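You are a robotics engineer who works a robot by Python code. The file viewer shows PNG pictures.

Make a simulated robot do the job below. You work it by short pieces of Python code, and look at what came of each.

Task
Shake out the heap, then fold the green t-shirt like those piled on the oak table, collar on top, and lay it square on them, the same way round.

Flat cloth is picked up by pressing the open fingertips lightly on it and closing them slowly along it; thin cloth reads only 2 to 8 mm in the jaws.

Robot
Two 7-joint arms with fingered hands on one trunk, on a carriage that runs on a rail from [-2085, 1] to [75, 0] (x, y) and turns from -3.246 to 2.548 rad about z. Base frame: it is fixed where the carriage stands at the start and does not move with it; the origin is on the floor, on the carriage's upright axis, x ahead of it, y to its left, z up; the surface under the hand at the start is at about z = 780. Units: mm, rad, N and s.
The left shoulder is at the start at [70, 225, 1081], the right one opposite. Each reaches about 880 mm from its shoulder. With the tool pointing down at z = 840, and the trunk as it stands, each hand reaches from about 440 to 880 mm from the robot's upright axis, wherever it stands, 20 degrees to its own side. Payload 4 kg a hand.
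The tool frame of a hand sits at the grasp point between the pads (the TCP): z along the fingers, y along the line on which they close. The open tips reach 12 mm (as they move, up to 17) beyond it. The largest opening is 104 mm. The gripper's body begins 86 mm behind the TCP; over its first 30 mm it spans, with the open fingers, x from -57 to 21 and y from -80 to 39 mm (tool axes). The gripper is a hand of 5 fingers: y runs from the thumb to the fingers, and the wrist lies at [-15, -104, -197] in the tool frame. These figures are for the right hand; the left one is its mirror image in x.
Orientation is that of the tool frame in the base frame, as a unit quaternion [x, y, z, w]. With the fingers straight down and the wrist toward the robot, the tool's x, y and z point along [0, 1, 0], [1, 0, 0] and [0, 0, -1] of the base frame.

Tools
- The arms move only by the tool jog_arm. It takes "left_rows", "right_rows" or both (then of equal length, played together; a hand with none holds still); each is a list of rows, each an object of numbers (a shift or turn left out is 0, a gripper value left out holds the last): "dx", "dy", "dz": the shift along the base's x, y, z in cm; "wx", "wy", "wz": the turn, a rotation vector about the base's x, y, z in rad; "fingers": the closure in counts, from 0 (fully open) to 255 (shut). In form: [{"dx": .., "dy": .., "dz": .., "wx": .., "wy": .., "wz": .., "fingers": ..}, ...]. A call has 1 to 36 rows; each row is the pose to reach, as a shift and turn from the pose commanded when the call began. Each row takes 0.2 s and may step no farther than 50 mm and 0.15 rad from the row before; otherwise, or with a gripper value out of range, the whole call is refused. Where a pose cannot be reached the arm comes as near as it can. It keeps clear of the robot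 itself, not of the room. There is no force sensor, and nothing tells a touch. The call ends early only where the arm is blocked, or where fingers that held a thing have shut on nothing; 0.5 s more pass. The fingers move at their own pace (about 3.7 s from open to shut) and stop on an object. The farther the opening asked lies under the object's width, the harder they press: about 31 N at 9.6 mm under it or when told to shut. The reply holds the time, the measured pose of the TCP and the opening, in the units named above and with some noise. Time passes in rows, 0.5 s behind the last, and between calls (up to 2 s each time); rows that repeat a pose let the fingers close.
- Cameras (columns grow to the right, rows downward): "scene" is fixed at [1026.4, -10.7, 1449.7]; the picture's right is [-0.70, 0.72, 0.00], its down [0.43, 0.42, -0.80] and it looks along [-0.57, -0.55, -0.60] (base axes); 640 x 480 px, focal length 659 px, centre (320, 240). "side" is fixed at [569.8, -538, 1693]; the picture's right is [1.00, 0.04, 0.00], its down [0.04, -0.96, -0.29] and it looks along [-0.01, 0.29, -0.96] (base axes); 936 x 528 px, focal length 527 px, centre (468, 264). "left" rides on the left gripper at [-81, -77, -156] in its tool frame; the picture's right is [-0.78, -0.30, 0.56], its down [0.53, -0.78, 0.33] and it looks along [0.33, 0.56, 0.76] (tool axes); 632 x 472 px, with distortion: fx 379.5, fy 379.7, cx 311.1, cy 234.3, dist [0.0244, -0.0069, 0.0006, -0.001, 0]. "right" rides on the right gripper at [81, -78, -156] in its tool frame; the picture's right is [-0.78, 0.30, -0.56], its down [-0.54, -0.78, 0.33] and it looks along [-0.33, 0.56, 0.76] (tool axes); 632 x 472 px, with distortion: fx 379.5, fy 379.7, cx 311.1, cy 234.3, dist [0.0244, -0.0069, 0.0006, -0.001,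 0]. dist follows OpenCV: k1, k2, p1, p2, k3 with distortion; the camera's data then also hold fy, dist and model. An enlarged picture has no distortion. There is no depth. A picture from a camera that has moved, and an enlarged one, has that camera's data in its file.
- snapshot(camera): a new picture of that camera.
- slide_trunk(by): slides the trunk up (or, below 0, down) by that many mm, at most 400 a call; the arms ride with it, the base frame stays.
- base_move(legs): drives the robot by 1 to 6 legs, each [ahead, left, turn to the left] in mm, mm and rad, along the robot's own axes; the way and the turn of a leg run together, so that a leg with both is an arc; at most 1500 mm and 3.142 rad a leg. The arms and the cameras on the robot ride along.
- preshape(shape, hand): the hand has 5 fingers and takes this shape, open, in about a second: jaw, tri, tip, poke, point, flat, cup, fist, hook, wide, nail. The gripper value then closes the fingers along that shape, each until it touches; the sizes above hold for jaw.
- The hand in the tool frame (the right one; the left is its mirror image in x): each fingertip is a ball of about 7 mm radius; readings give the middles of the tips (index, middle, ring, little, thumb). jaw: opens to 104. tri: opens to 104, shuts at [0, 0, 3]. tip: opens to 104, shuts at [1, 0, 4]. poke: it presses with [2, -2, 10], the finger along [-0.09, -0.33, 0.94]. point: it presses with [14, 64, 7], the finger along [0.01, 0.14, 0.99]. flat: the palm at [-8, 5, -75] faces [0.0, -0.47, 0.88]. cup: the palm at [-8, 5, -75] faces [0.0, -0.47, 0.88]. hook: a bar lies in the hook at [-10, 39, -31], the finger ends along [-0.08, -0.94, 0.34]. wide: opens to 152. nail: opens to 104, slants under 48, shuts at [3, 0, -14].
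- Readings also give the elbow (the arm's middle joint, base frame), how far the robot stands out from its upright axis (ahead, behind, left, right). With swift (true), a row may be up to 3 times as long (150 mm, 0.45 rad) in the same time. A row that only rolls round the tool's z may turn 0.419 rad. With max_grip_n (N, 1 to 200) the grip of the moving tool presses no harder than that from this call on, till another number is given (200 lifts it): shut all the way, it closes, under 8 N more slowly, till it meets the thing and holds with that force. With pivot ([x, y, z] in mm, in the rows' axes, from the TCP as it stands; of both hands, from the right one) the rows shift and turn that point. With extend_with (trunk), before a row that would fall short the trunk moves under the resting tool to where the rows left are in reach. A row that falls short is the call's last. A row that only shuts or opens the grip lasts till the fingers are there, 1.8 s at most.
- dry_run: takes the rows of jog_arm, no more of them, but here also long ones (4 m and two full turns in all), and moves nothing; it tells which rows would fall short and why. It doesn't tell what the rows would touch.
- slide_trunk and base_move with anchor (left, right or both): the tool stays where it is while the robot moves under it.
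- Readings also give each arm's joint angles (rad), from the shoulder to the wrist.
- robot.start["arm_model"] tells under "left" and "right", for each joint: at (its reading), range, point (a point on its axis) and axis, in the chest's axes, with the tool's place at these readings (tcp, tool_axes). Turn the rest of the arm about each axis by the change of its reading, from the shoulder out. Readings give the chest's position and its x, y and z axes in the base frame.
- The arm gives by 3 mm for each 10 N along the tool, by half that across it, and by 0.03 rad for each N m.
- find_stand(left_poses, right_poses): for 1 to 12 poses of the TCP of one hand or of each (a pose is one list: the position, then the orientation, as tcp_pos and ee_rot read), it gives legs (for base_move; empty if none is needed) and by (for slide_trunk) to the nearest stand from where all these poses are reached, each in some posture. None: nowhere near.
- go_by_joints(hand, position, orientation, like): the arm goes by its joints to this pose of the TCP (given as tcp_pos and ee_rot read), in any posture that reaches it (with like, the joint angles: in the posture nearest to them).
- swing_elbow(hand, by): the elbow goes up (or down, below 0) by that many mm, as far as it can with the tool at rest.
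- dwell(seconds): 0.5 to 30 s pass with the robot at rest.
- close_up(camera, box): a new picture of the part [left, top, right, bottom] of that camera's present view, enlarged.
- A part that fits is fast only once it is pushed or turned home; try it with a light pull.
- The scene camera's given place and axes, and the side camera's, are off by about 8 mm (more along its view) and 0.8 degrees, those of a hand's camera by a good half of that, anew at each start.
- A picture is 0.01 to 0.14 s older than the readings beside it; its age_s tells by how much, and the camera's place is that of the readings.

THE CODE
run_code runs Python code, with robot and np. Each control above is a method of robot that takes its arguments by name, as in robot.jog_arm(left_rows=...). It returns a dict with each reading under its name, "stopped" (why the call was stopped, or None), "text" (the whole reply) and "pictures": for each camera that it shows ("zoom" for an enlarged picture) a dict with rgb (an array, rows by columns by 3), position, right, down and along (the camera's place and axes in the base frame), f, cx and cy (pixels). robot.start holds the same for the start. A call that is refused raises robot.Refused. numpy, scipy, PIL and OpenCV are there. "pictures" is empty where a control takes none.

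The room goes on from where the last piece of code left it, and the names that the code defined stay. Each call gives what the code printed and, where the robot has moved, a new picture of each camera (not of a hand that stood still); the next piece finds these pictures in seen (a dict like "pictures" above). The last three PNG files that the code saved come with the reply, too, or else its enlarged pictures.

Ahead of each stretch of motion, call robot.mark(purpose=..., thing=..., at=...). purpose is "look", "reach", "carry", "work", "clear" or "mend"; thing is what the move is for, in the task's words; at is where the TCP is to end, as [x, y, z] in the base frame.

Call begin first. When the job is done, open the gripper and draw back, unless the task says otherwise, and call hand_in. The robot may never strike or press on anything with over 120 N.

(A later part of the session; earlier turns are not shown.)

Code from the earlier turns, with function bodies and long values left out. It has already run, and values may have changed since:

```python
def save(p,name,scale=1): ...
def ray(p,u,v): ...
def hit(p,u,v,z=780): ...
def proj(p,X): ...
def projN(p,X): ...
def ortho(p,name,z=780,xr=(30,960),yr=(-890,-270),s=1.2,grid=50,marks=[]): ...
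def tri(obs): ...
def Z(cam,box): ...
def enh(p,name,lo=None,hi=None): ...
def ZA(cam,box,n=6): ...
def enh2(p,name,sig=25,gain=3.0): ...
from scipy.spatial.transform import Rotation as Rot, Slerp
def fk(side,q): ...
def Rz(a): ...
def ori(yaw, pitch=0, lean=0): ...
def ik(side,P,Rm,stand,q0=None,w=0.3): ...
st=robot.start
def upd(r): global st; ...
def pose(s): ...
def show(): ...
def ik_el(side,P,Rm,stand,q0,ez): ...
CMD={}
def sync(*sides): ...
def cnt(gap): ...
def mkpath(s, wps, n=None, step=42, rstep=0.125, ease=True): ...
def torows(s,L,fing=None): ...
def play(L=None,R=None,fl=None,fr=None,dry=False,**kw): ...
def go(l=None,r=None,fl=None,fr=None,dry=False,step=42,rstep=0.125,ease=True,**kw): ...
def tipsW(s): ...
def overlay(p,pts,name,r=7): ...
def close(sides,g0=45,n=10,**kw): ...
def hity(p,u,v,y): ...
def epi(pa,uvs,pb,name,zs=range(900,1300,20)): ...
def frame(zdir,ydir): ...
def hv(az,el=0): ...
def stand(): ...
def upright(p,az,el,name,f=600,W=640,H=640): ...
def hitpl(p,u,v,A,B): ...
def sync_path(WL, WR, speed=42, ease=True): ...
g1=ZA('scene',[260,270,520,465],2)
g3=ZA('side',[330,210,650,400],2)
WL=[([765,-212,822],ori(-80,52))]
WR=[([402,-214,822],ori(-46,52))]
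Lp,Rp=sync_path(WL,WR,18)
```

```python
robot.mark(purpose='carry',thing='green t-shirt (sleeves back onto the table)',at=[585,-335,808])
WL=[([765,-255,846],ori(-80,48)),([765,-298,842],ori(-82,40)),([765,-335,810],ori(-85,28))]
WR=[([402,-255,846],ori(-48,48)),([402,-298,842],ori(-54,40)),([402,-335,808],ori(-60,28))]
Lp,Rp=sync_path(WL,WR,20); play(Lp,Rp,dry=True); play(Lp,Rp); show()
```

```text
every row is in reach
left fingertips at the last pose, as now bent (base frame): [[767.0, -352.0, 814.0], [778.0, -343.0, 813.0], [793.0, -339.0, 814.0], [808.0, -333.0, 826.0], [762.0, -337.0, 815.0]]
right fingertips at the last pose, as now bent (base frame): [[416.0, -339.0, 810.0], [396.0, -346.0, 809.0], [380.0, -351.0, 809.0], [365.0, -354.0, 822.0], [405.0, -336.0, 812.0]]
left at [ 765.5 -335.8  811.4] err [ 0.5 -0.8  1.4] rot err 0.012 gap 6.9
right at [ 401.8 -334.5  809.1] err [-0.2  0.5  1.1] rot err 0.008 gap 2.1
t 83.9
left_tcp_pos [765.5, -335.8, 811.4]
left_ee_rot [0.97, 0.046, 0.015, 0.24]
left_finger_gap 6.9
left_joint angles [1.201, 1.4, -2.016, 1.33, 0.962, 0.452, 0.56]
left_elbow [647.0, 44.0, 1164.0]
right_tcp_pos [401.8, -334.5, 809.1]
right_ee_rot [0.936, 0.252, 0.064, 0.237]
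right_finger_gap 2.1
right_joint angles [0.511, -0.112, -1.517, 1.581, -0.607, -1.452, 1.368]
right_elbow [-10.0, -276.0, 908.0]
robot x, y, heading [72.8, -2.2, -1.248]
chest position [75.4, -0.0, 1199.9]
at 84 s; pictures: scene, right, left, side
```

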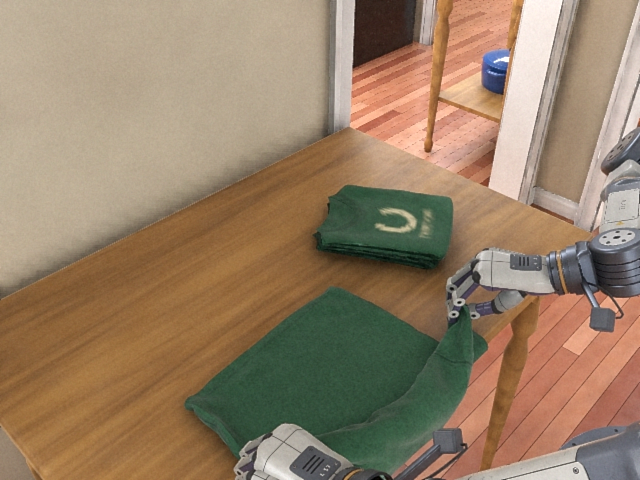

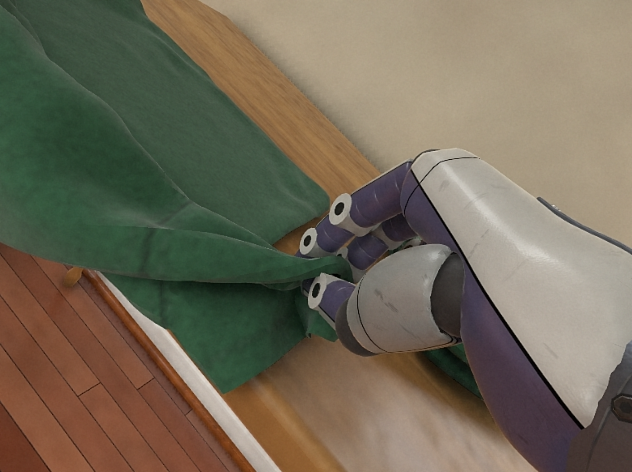

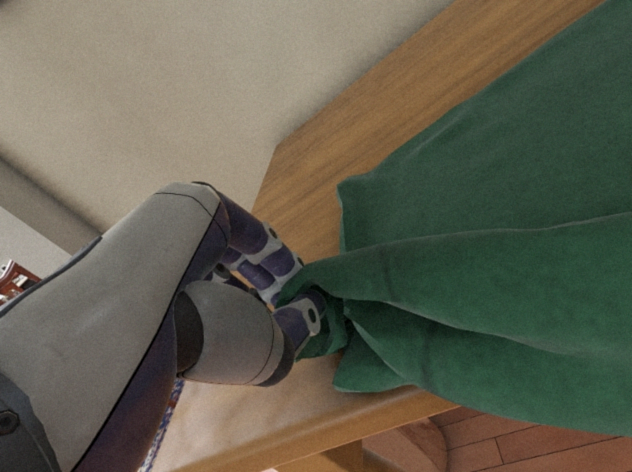

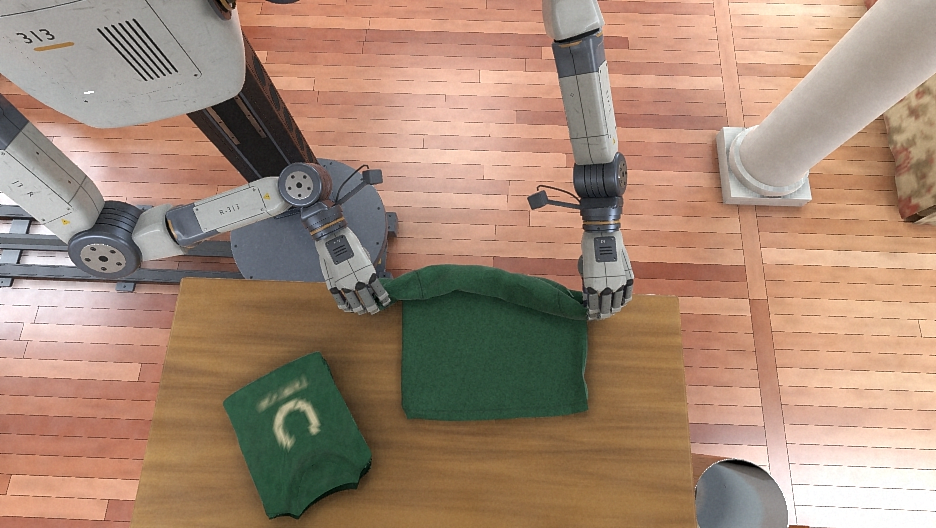

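```python
WL=[([772,-372,810],ori(-72,24))]; WR=[([398,-372,803],ori(-60,15))]
Lp,Rp=sync_path(WL,WR,14); play(Lp,Rp); show()
```

```text
left at [ 771.7 -371.8  811.2] err [-0.3  0.2  1.2] rot err 0.005 gap 6.9
right at [ 398.2 -371.2  804.6] err [0.2 0.8 1.6] rot err 0.005 gap 2.1
t 85.4
left_tcp_pos [771.7, -371.8, 811.2]
left_ee_rot [0.966, 0.154, 0.033, 0.203]
left_finger_gap 6.9
left_joint angles [1.1, 1.356, -1.794, 1.403, 1.833, 0.185, -0.22]
left_elbow [647.0, 32.0, 1154.0]
right_tcp_pos [398.2, -371.2, 804.6]
right_ee_rot [0.957, 0.258, 0.036, 0.126]
right_finger_gap 2.1
right_joint angles [0.721, -0.086, -1.494, 1.567, -0.169, -1.473, 1.354]
right_elbow [0.0, -334.0, 947.0]
robot x, y, heading [72.8, -2.2, -1.248]
chest position [75.4, 0.2, 1199.0]
at 86 s; pictures: scene, right, left, side
```

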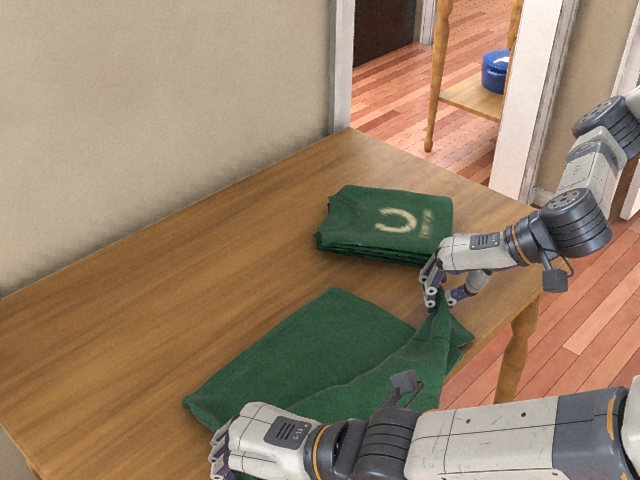

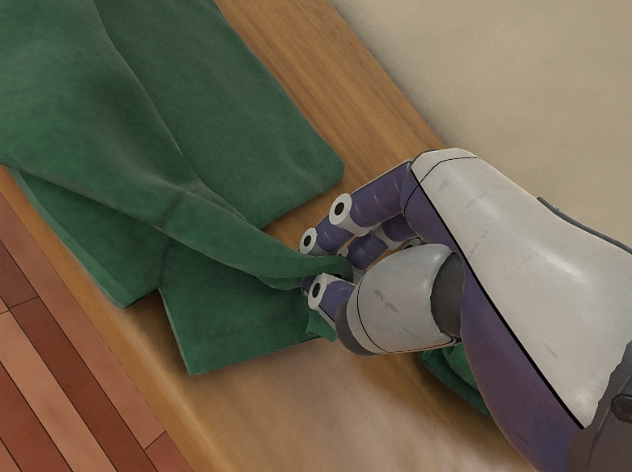

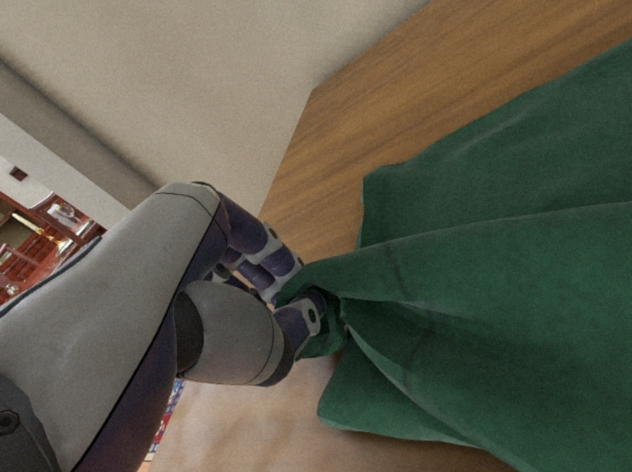

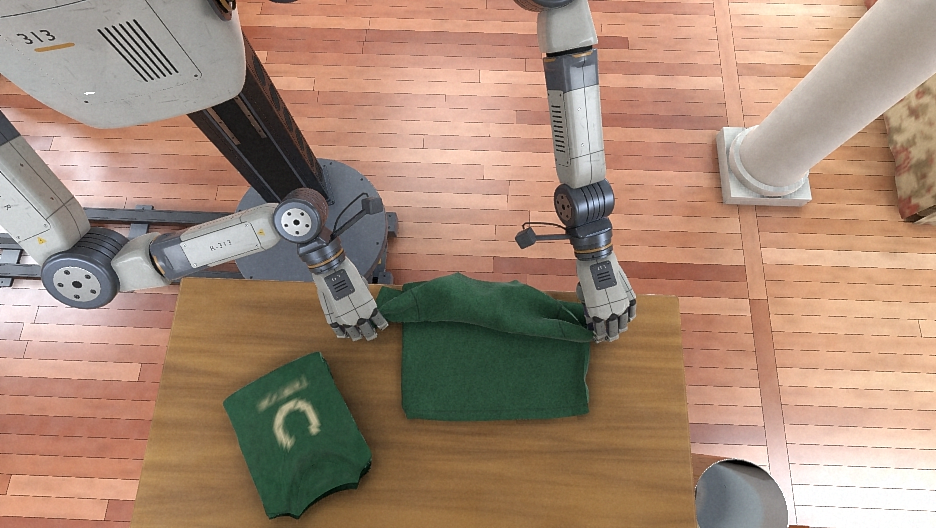

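```python
robot.mark(purpose='clear',thing='green t-shirt (sleeves)',at=[585,-375,870])
def hold(s,n): return [CMD[s]]*n
def release(sides,up,gap=45,n=4):
    pass
play(hold('left',1),hold('right',1),cnt(45),cnt(45))
go(l=[([775,-374,875],ori(-72,15))],r=[([396,-374,870],ori(-62,8))],step=25)
g3=ZA('side',[340,240,660,440],2); g1=ZA('scene',[150,260,500,480],2)
ortho(g3,'o1.png',z=785,xr=(350,830),yr=(-570,-240),s=2,grid=50); save(g1,'h1.png')
```

```text
left at [ 772.1 -371.7  810.3] err [0.1 0.3 0.3] rot err 0.006 gap 45.3
right at [ 398.2 -371.   804.5] err [0.2 1.  1.5] rot err 0.006 gap 45.3
left at [ 775.3 -374.   863.8] err [  0.3   0.  -11.2] rot err 0.026 gap 45.3
right at [ 395.8 -373.2  871.2] err [-0.2  0.8  1.2] rot err 0.008 gap 45.6
at 89 s; pictures: scene, right, left, side, o1.png, h1.png
```

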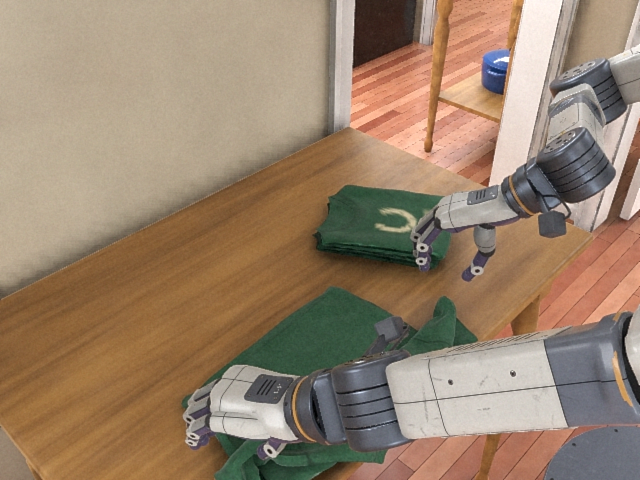

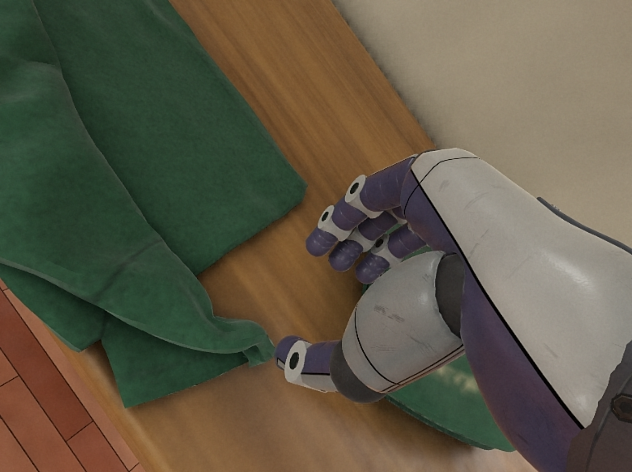

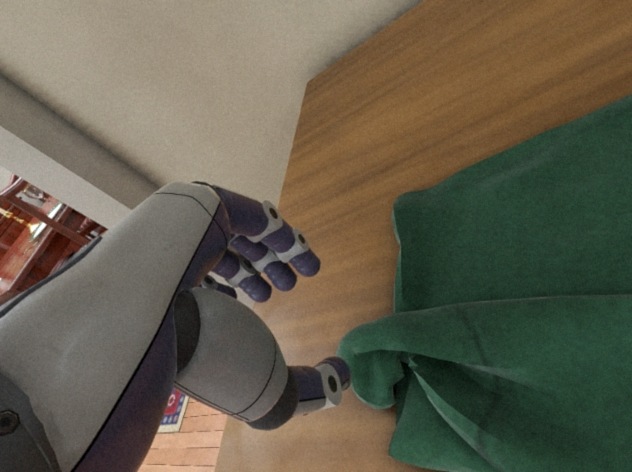

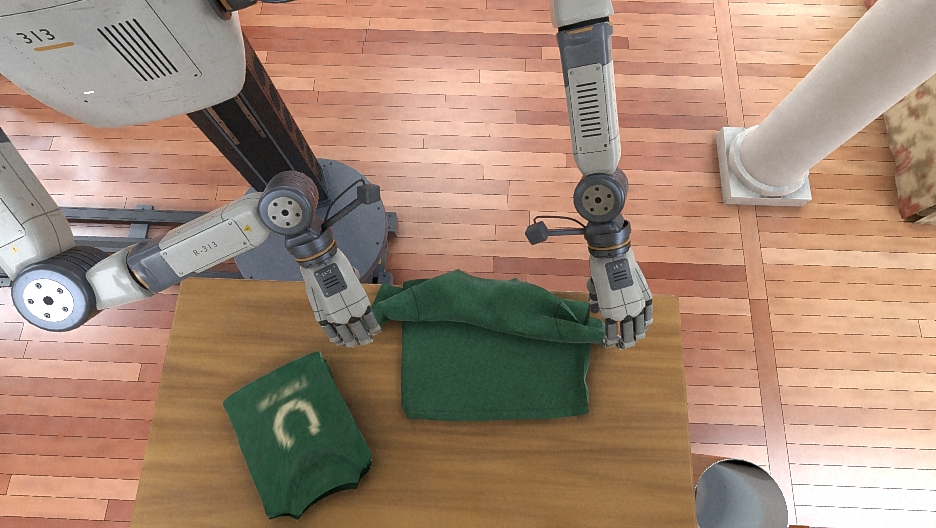

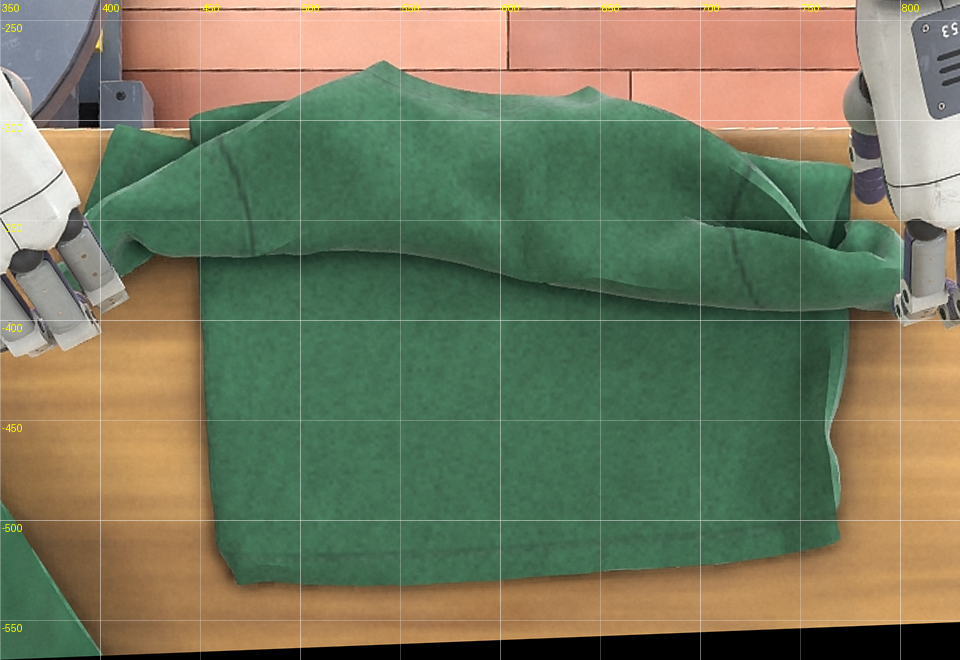

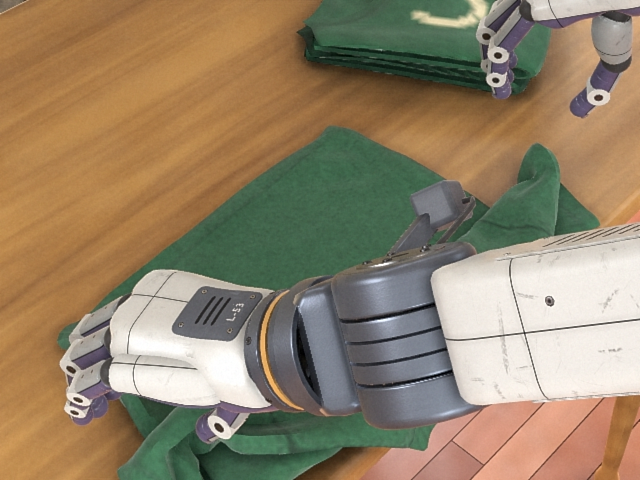

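```python
upd(robot.dwell(seconds=0.5)) if False else None
show()
PLh=np.array([728,-506,791.]); PRh=np.array([497,-520,791.]); RL=ori(-76,-2); RR=ori(-68,-2)
S_=(75,-71.5,1060)
print(ik('left',PLh,RL,S_,[1.4,.87,-1.17,.5,1.78,-1.17,-.9]),ik('right',PRh,RR,S_,st['right_joint angles']))
print(ik('left',[715,-695,803],ori(-68,33),S_,[1.4,.87,-1.17,.5,1.78,-1.17,-.9]),ik('right',[483,-700,803],ori(-58,33),S_,st['right_joint angles']))
print(ik('left',[715,-420,1080],ori(-75,10),S_,[1.4,.87,-1.17,.5,1.78,-1.17,-.9]),ik('right',[483,-420,1080],ori(-62,10),S_,st['right_joint angles']))
go(l=[(PLh+[0,0,190],RL)],r=[(PRh+[0,0,190],RR)],dry=True)
```

```text
t 89.4
left_tcp_pos [775.3, -374.0, 863.8]
left_ee_rot [0.977, 0.156, 0.024, 0.141]
left_finger_gap 45.3
left_joint angles [1.92, 1.328, -2.581, 1.471, 2.826, 0.035, -1.054]
left_elbow [651.0, 20.0, 1215.0]
right_tcp_pos [395.8, -373.2, 871.2]
right_ee_rot [0.967, 0.244, 0.018, 0.07]
right_finger_gap 45.6
right_joint angles [0.949, -0.11, -1.485, 1.648, 0.168, -1.644, 1.395]
right_elbow [24.0, -379.0, 1006.0]
robot x, y, heading [72.8, -2.2, -1.248]
chest position [75.4, -0.1, 1199.9]
(array([ 1.27,  0.97, -1.27,  1.09,  1.38, -0.93,  0.03]), 0.0, array([ 630., -100., 1005.])) (array([ 1.42, -0.37, -1.57,  0.77,  0.86, -1.21,  1.21]), 10.4, array([ 116., -383., 1013.]))
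(array([ 1.07,  0.48, -0.67,  0.67,  0.68, -0.35,  0.13]), 0.0, array([ 536., -212.,  925.])) (array([ 1.27, -0.28, -1.46,  0.53,  0.09, -0.6 ,  1.32]), 0.0, array([  88., -394.,  966.]))
(array([ 1.65,  1.22, -1.06,  1.46,  1.4 , -1.35,  0.15]), 0.0, array([ 650.,  -20., 1080.])) (array([ 1.83, -0.37, -1.21,  1.11,  0.88, -1.67,  1.19]), 0.0, array([ 112., -375., 1147.]))
left hand would fall short: row 1, 2, 3, 4, 5, 6, 7 (row 1: joint 3, 5 at its end (1 is at the shoulder); short by 12.0 mm and 0.017 rad; another posture of the arm reaches the last pose; with extend_with the robot looks for a place from which the rows are in reach)
right hand would fall short: row 6, 7 (row 6: the arm would meet the robot's body; short by 5.0 mm and 0.0 rad; no clear posture reaches the last pose from here; it does with the tool turned by [0.105, -0.244, 0.0] rad about the base axes; with extend_with the robot looks for a place from which the rows are in reach)
left fingertips at the last pose, as now bent (base frame): [[730.0, -537.0, 965.0], [746.0, -533.0, 965.0], [762.0, -529.0, 969.0], [777.0, -527.0, 981.0], [721.0, -477.0, 967.0]]
right fingertips at the last pose, as now bent (base frame): [[513.0, -544.0, 977.0], [498.0, -551.0, 977.0], [483.0, -557.0, 981.0], [469.0, -566.0, 993.0], [485.0, -491.0, 980.0]]
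at 89 s; pictures: scene, side
```

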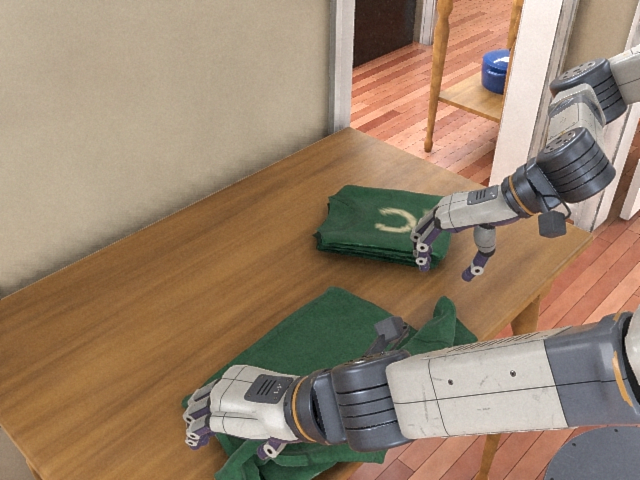

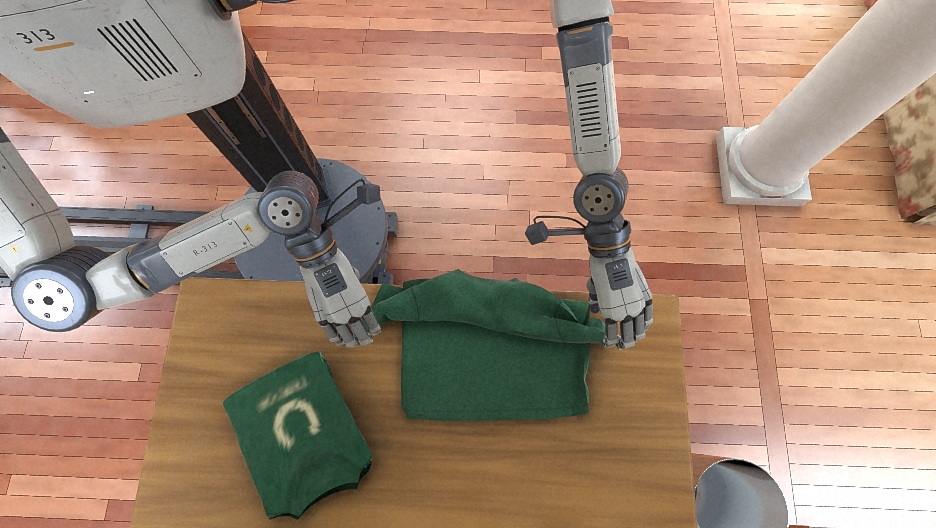

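```python
QL=[1.3,.8,-1.2,1.0,1.4,-0.9,0.0]; QR=[1.3,0.0,-1.4,1.1,0.5,-1.2,1.2]
RL=ori(-74,-2); RR=ori(-62,-2)
for th in [-62,-65,-68]:
  S_=(75,th,1060); print(th)
  print(' ',ik('left',PLh,RL,S_,QL),ik('right',PRh,RR,S_,QR))
  print(' ',ik('left',[712,-692,803],ori(-66,33),S_,QL),ik('right',[481,-698,803],ori(-56,33),S_,QR))
  print(' ',ik('left',[715,-420,1080],ori(-72,15),S_,QL),ik('right',[483,-425,1080],ori(-56,15),S_,QR))
```

```text
-62
  (array([ 1.33,  0.66, -1.27,  0.89,  1.33, -0.95, -0.01]), 0.0, array([ 605., -107.,  998.])) (array([ 1.31, -0.13, -1.35,  1.  ,  0.67, -1.36,  1.13]), 0.0, array([ 118., -423.,  977.]))
  (array([ 1.32,  0.11, -1.14,  0.12,  1.57, -0.16, -0.45]), 3.3, array([ 480., -239.,  983.])) (array([ 1.25,  0.08, -1.46,  0.95,  0.07, -0.77,  1.38]), 0.0, array([  54., -457.,  955.]))
  (array([ 1.63,  1.01, -1.09,  1.44,  1.32, -1.22,  0.23]), 0.0, array([ 644.,    3., 1081.])) (array([ 1.72, -0.13, -1.17,  1.41,  0.74, -1.74,  1.2 ]), 0.0, array([ 118., -431., 1117.]))
-65
  (array([ 1.31,  0.76, -1.26,  0.97,  1.33, -0.95,  0.02]), 0.0, array([ 615., -104.,  998.])) (array([ 1.31, -0.22, -1.35,  0.91,  0.67, -1.32,  1.09]), 0.0, array([ 119., -407.,  980.]))
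  (array([ 1.25,  0.31, -1.13,  0.42,  0.86, -0.22,  0.29]), 0.0, array([ 519., -218.,  965.])) (array([ 1.26, -0.01, -1.48,  0.85,  0.09, -0.72,  1.36]), 0.0, array([  59., -442.,  959.]))
  (array([ 1.62,  1.09, -1.06,  1.48,  1.32, -1.23,  0.23]), 0.0, array([6.470e+02, 1.000e+00, 1.078e+03])) (array([ 1.72, -0.19, -1.17,  1.36,  0.74, -1.71,  1.17]), 0.0, array([ 112., -419., 1118.]))
-68
  (array([ 1.28,  0.86, -1.25,  1.04,  1.33, -0.95,  0.06]), 0.0, array([ 622., -102.,  999.])) (array([ 1.32, -0.31, -1.35,  0.81,  0.67, -1.29,  1.04]), 0.0, array([ 121., -390.,  984.]))
  (array([ 1.17,  0.42, -0.97,  0.59,  0.63, -0.29,  0.41]), 0.0, array([ 536., -209.,  947.])) (array([ 1.27, -0.11, -1.49,  0.74,  0.1 , -0.66,  1.35]), 0.0, array([  66., -426.,  963.]))
  (array([ 1.6 ,  1.18, -1.04,  1.52,  1.33, -1.25,  0.24]), 0.0, array([ 650.,   -0., 1075.])) (array([ 1.75, -0.24, -1.19,  1.3 ,  0.77, -1.66,  1.17]), 0.0, array([ 104., -408., 1127.]))
at 89 s; pictures: none, as the robot has not moved
```

```python
robot.mark(purpose='reach',thing='green t-shirt (hem corners)',at=[612,-513,791])
upd(robot.base_move(legs=[[0,0,np.radians(-65.5)-st['robot x, y, heading'][2]]])); sync()
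def quat(R): return Rot.from_matrix(R).as_quat().tolist()
q=ik('left',PLh+[0,0,190],RL,stand(),QL)[0]; print(q)
upd(robot.go_by_joints(hand='left',position=(PLh+[0,0,190]).tolist(),orientation=quat(RL),like=[float(x) for x in q])); sync()
go(r=[(PRh+[0,0,190],RR)])
upd(robot.slide_trunk(by=-140)); sync(); show()
T=np.vstack([tipsW('left'),tipsW('right')]); T[:,2]-=50
a=Z('left',[180,140,560,424]); b=Z('right',[80,140,460,424])
ortho(a,'o1.png',z=784,xr=(640,820),yr=(-580,-440),s=4,grid=25,marks=T); ortho(b,'o2.png',z=784,xr=(420,600),yr=(-590,-450),s=4,grid=25,marks=T)
```

```text
[ 1.38  0.8  -1.25  1.01  1.33 -1.05  0.05]
right at [ 497.3 -520.4  981.7] err [ 0.3 -0.4  0.7] rot err 0.004 gap 45.6
t 97.5
left_tcp_pos [727.8, -505.9, 841.8]
left_ee_rot [0.99, 0.139, -0.004, -0.017]
left_finger_gap 45.3
left_joint angles [1.405, 0.796, -1.297, 1.004, 1.367, -1.028, 0.045]
left_elbow [621.0, -103.0, 1024.0]
right_tcp_pos [496.9, -519.5, 842.5]
right_ee_rot [0.97, 0.242, -0.003, -0.015]
right_finger_gap 45.6
right_joint angles [1.478, -0.213, -1.47, 0.927, 0.878, -1.325, 1.127]
right_elbow [118.0, -417.0, 1032.0]
robot x, y, heading [77.9, -2.7, -1.146]
chest position [75.0, 0.4, 1060.4]
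at 98 s; pictures: scene, right, left, side, o1.png, o2.png
```

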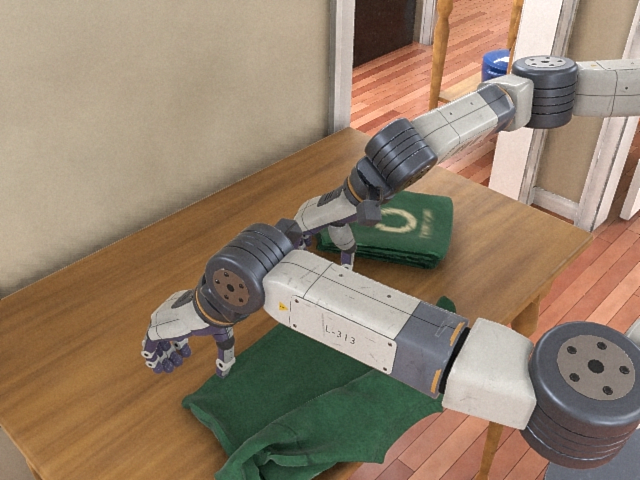

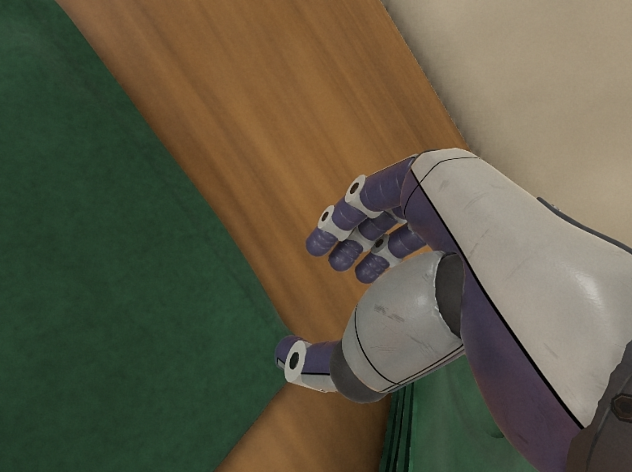

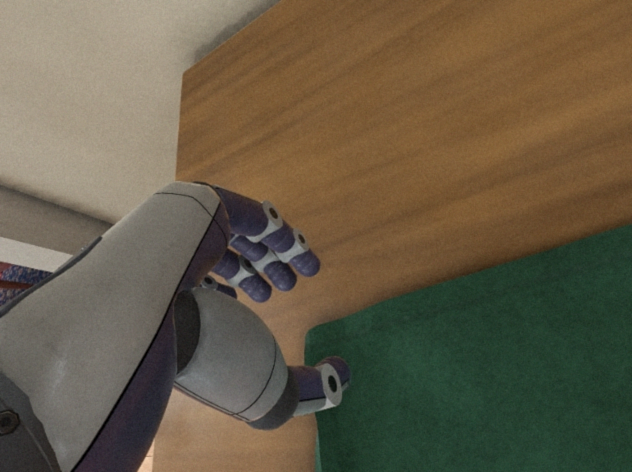

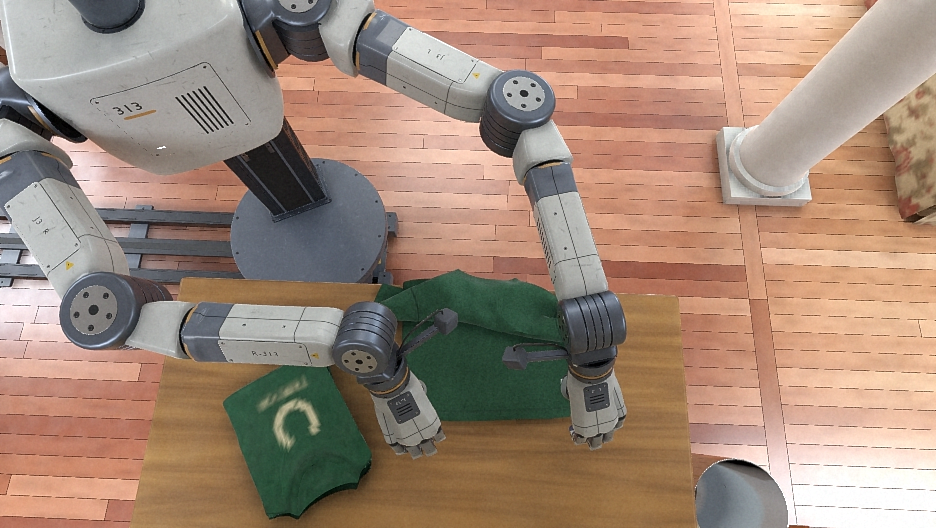

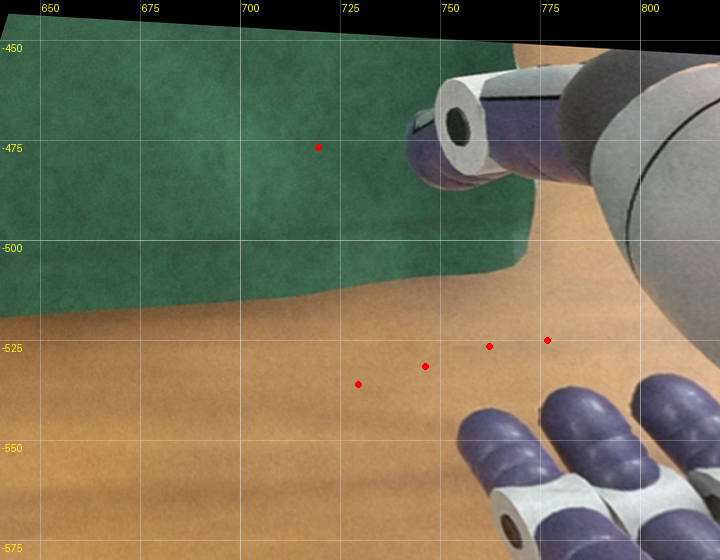

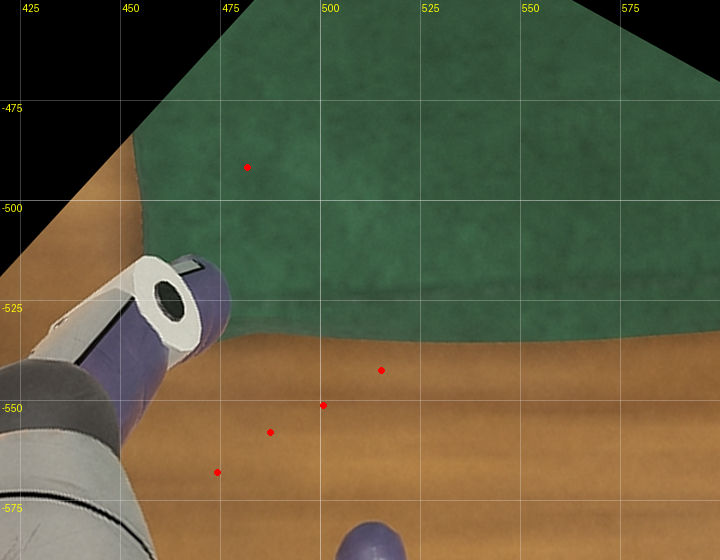

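```python
go(l=[([735,-503,792],RL)],r=[([493,-523,792],RR)],step=16)
print(tipsW('left').round(1),tipsW('right').round(1))
close('lr',n=9)
print(st['left_fingertips'],st['right_fingertips'])
robot.mark(purpose='work',thing='green t-shirt (lift the hem and pull the pleat out)',at=[612,-698,803])
go(l=[([735,-500,850],None)],r=[([491,-515,850],None)],step=25)
a=Z('left',[200,170,500,400]); b=Z('right',[130,170,430,400])
```

```text
left at [ 735.1 -503.1  792.8] err [ 0.1 -0.1  0.8] rot err 0.005 gap 45.3
right at [ 493.4 -523.3  791.4] err [ 0.4 -0.3 -0.6] rot err 0.003 gap 45.6
[[ 737.  -533.3  787.9]
 [ 753.7 -528.8  787.3]
 [ 769.6 -523.9  792. ]
 [ 784.2 -522.4  803.7]
 [ 726.9 -474.1  790.8]] [[ 512.  -546.4  786. ]
 [ 497.3 -555.   786. ]
 [ 484.2 -562.   790.8]
 [ 471.1 -572.   802.2]
 [ 478.4 -495.6  789.5]]
left at [ 735.  -502.6  792.2] err [0.  0.4 0.2] rot err 0.003 gap 5.1
right at [ 492.8 -523.3  791.1] err [-0.2 -0.3 -0.9] rot err 0.004 gap 3.6
[[-6.8, 11.3, 3.7], [11.2, 8.2, 2.7], [26.8, 4.8, 1.1], [42.0, 7.9, -12.7], [1.5, 1.0, -1.7]] [[7.7, 11.4, 4.1], [-12.6, 6.7, 3.5], [-27.3, 4.2, 0.4], [-42.9, 6.0, -11.8], [0.0, 6.8, -3.9]]
left at [ 735.4 -500.   849.6] err [ 0.4  0.  -0.4] rot err 0.003 gap 4.5
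right at [ 491.4 -515.   848. ] err [ 0.4  0.  -2. ] rot err 0.004 gap 0.9
at 104 s; pictures: scene, right, left, side, 193_zoom.png, 194_zoom.png
```

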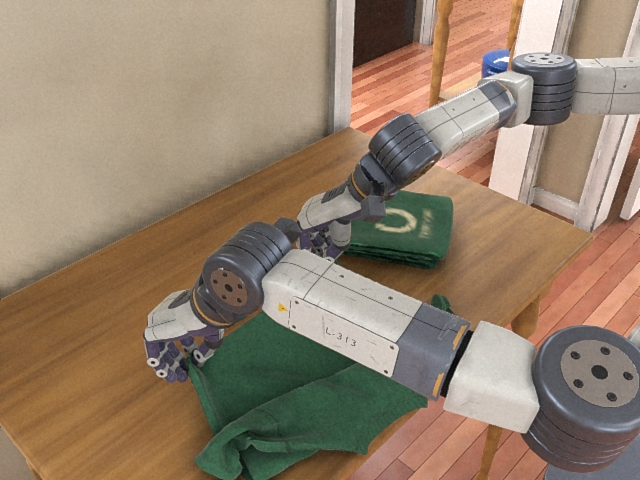

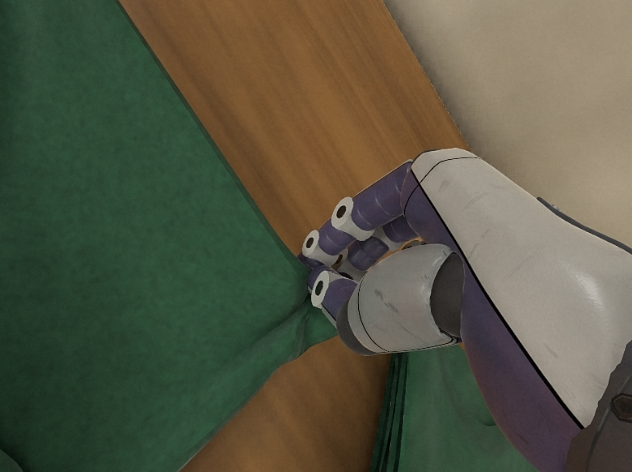

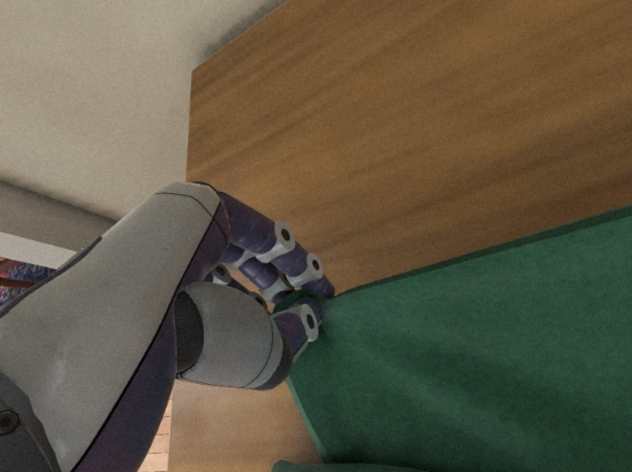

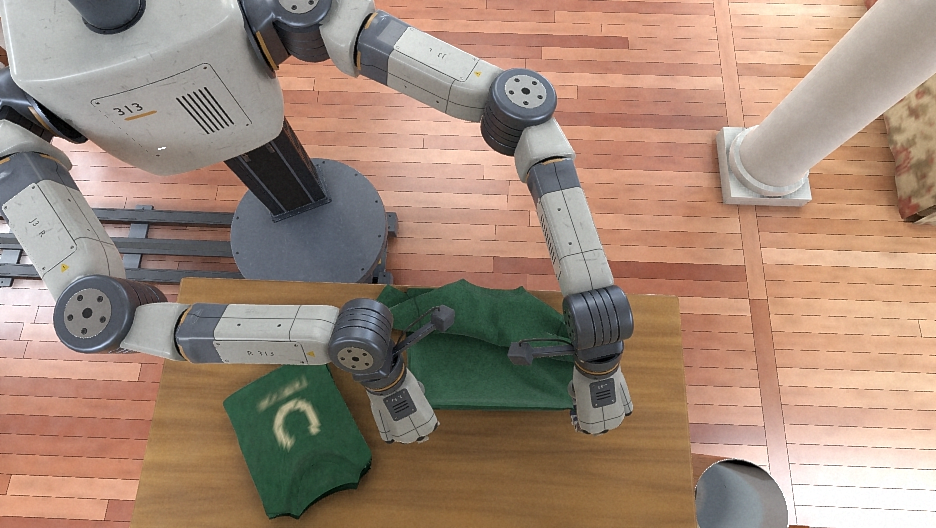

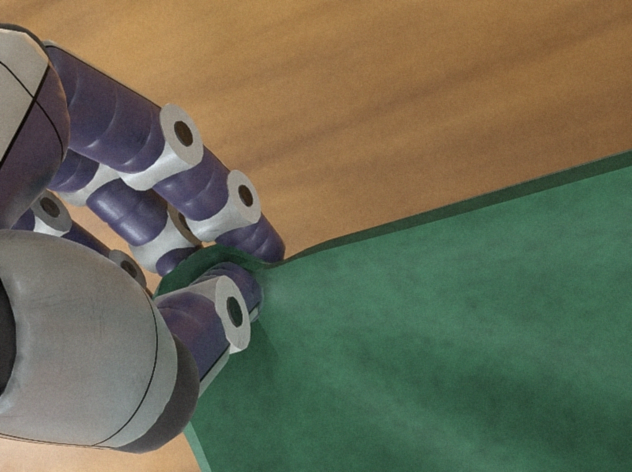

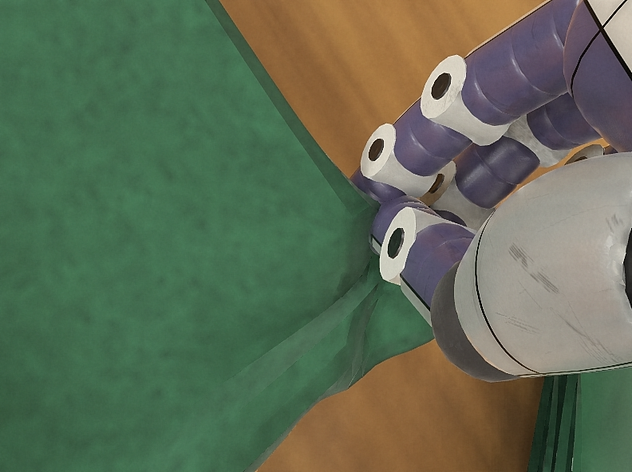

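```python
WL=[([728,-470,960],ori(-74,5)),([722,-440,1075],ori(-73,12))]; WR=[([487,-479,960],ori(-61,5)),([481,-446,1075],ori(-60,12))]
Lp,Rp=sync_path(WL,WR,30); play(Lp,Rp,dry=True); play(Lp,Rp); show()
```

```text
every row is in reach
left fingertips at the last pose, as now bent (base frame): [[718.0, -453.0, 1072.0], [735.0, -446.0, 1073.0], [749.0, -436.0, 1074.0], [763.0, -431.0, 1087.0], [722.0, -441.0, 1076.0]]
right fingertips at the last pose, as now bent (base frame): [[495.0, -452.0, 1071.0], [475.0, -458.0, 1071.0], [459.0, -461.0, 1074.0], [445.0, -469.0, 1086.0], [485.0, -451.0, 1078.0]]
left at [ 722.2 -440.3 1073.9] err [ 0.2 -0.3 -1.1] rot err 0.006 gap 4.5
right at [ 481.3 -446.6 1073.1] err [ 0.3 -0.6 -1.9] rot err 0.005 gap 0.3
t 107.2
left_tcp_pos [722.2, -440.3, 1073.9]
left_ee_rot [0.984, 0.146, 0.018, 0.102]
left_finger_gap 4.5
left_joint angles [1.688, 1.037, -1.161, 1.356, 1.367, -1.241, 0.168]
left_elbow [644.0, -23.0, 1090.0]
right_tcp_pos [481.3, -446.6, 1073.1]
right_ee_rot [0.961, 0.256, 0.026, 0.099]
right_finger_gap 0.3
right_joint angles [2.0, -0.148, -1.518, 1.251, 1.152, -1.477, 1.332]
right_elbow [88.0, -403.0, 1200.0]
robot x, y, heading [78.0, -2.7, -1.146]
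chest position [75.4, -0.1, 1060.1]
at 108 s; pictures: scene, right, left, side
```

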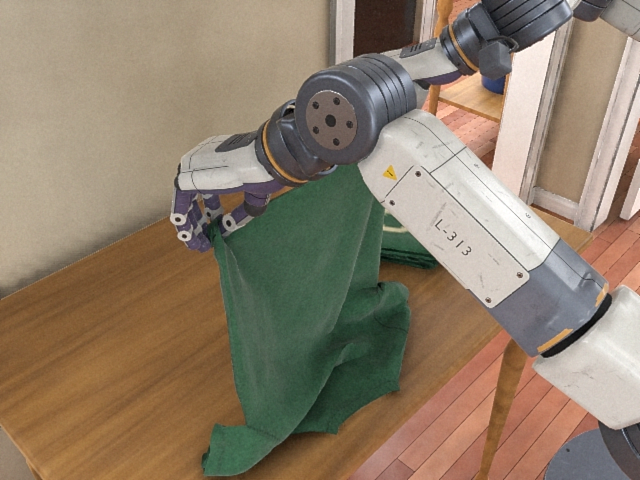

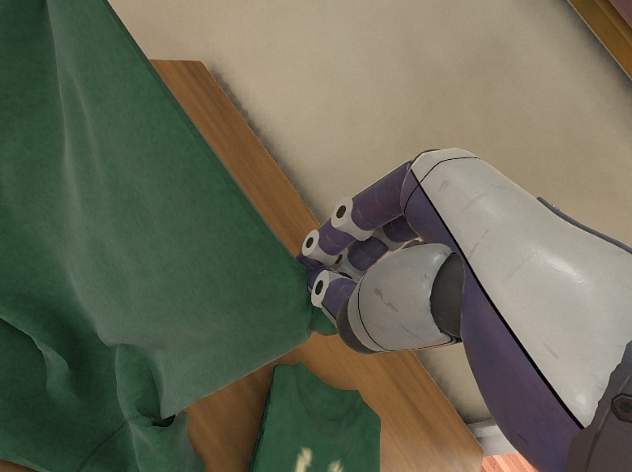

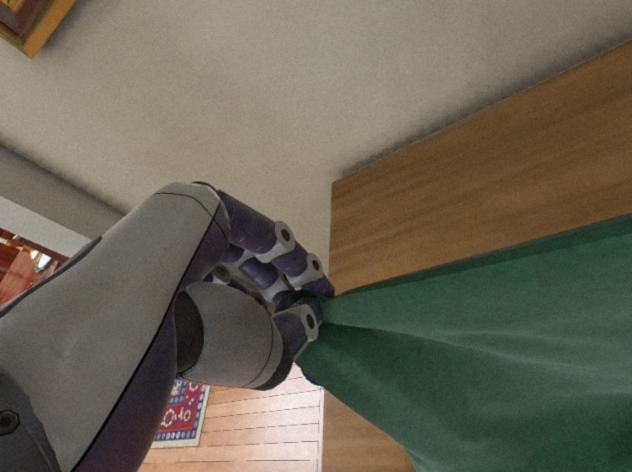

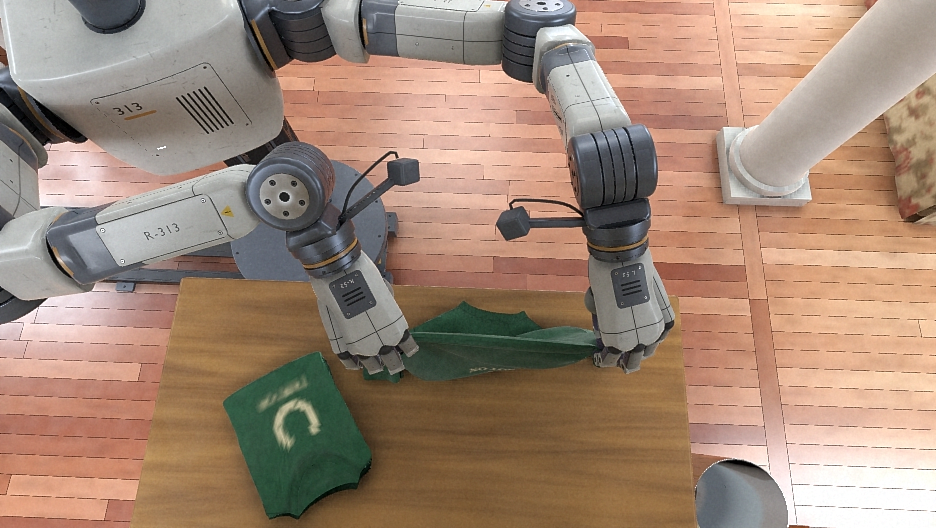

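```python
WL=[([720,-425,1120],ori(-73,17)),([716,-372,1128],ori(-73,22))]; WR=[([480,-430,1120],ori(-60,17)),([476,-376,1128],ori(-58,22))]
Lp,Rp=sync_path(WL,WR,20); play(Lp,Rp,dry=True); play(Lp,Rp); show()
g1=ZA('scene',[180,260,473,480],2); enh(g1,'h1.png')
```

```text
every row is in reach
left fingertips at the last pose, as now bent (base frame): [[712.0, -385.0, 1127.0], [729.0, -378.0, 1128.0], [743.0, -368.0, 1128.0], [757.0, -361.0, 1141.0], [717.0, -373.0, 1130.0]]
right fingertips at the last pose, as now bent (base frame): [[490.0, -382.0, 1126.0], [471.0, -389.0, 1125.0], [454.0, -392.0, 1127.0], [439.0, -398.0, 1139.0], [480.0, -380.0, 1132.0]]
left at [ 715.6 -371.8 1127.1] err [-0.4  0.2 -0.9] rot err 0.005 gap 4.5
right at [ 475.8 -376.2 1126.5] err [-0.2 -0.2 -1.5] rot err 0.004 gap 0.3
t 109.4
left_tcp_pos [715.6, -371.8, 1127.1]
left_ee_rot [0.971, 0.147, 0.028, 0.187]
left_finger_gap 4.5
left_joint angles [1.691, 1.26, -1.061, 1.609, 1.408, -1.19, 0.222]
left_elbow [648.0, 53.0, 1084.0]
right_tcp_pos [475.8, -376.2, 1126.5]
right_ee_rot [0.944, 0.271, 0.054, 0.182]
right_finger_gap 0.3
right_joint angles [2.183, -0.166, -1.522, 1.433, 1.15, -1.51, 1.51]
right_elbow [81.0, -372.0, 1251.0]
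robot x, y, heading [78.0, -2.7, -1.146]
chest position [75.3, 0.1, 1059.8]
at 111 s; pictures: scene, right, left, side, h1.png
```

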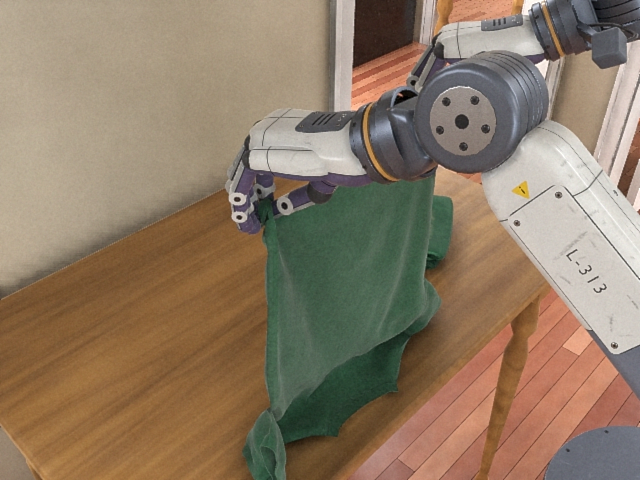

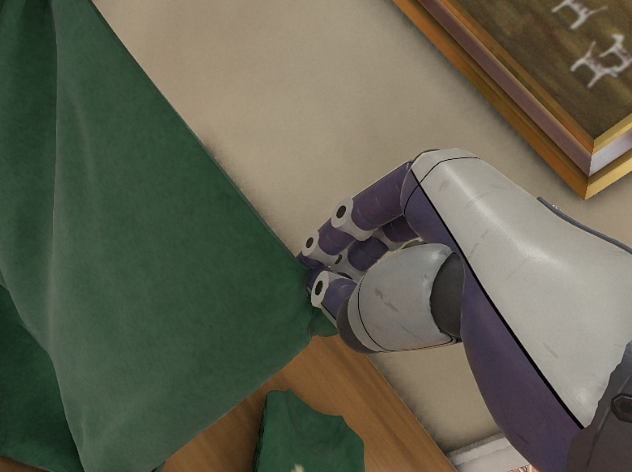

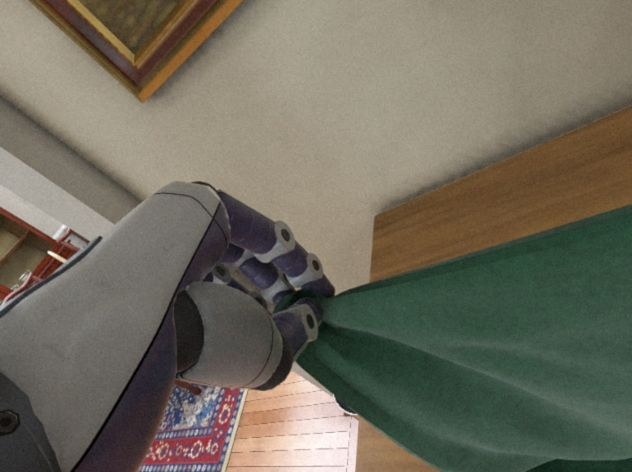

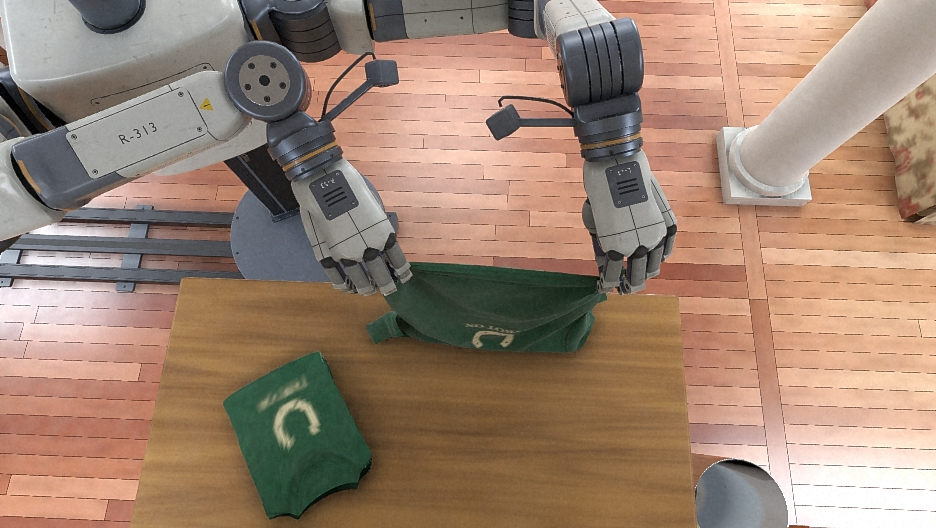

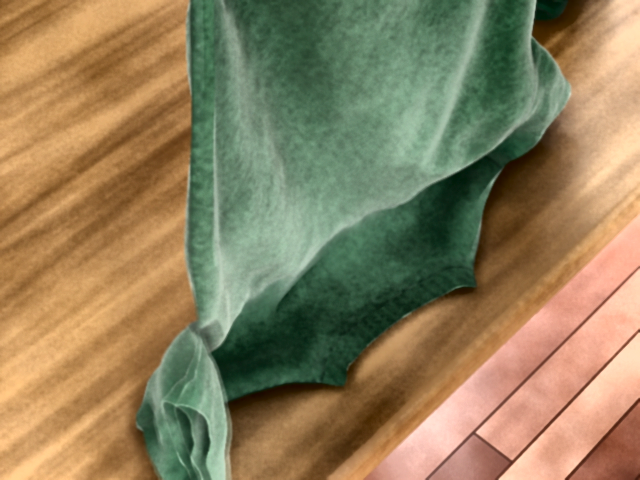

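```python
WL=[([712,-355,1205],ori(-73,28)),([708,-290,1212],ori(-73,32))]; WR=[([472,-358,1205],ori(-56,28)),([468,-292,1212],ori(-52,32))]
Lp,Rp=sync_path(WL,WR,24); play(Lp,Rp,dry=True); play(Lp,Rp); show()
```

```text
every row is in reach
left fingertips at the last pose, as now bent (base frame): [[704.0, -303.0, 1213.0], [721.0, -296.0, 1213.0], [735.0, -286.0, 1213.0], [748.0, -277.0, 1225.0], [708.0, -291.0, 1214.0]]
right fingertips at the last pose, as now bent (base frame): [[483.0, -296.0, 1212.0], [464.0, -305.0, 1211.0], [448.0, -310.0, 1212.0], [432.0, -316.0, 1223.0], [472.0, -295.0, 1217.0]]
left at [ 708.  -289.5 1211.3] err [ 0.   0.5 -0.7] rot err 0.005 gap 4.5
right at [ 467.9 -292.2 1210.5] err [-0.1 -0.2 -1.5] rot err 0.008 gap 0.3
t 112.8
left_tcp_pos [708.0, -289.5, 1211.3]
left_ee_rot [0.951, 0.143, 0.043, 0.272]
left_finger_gap 4.5
left_joint angles [1.782, 1.428, -0.934, 1.719, 1.511, -1.216, 0.19]
left_elbow [639.0, 113.0, 1085.0]
right_tcp_pos [467.9, -292.2, 1210.5]
right_ee_rot [0.91, 0.313, 0.089, 0.257]
right_finger_gap 0.3
right_joint angles [2.491, -0.185, -1.51, 1.494, 1.279, -1.44, 1.573]
right_elbow [57.0, -304.0, 1324.0]
robot x, y, heading [78.0, -2.7, -1.146]
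chest position [75.3, -0.0, 1060.1]
at 113 s; pictures: scene, right, left, side
```

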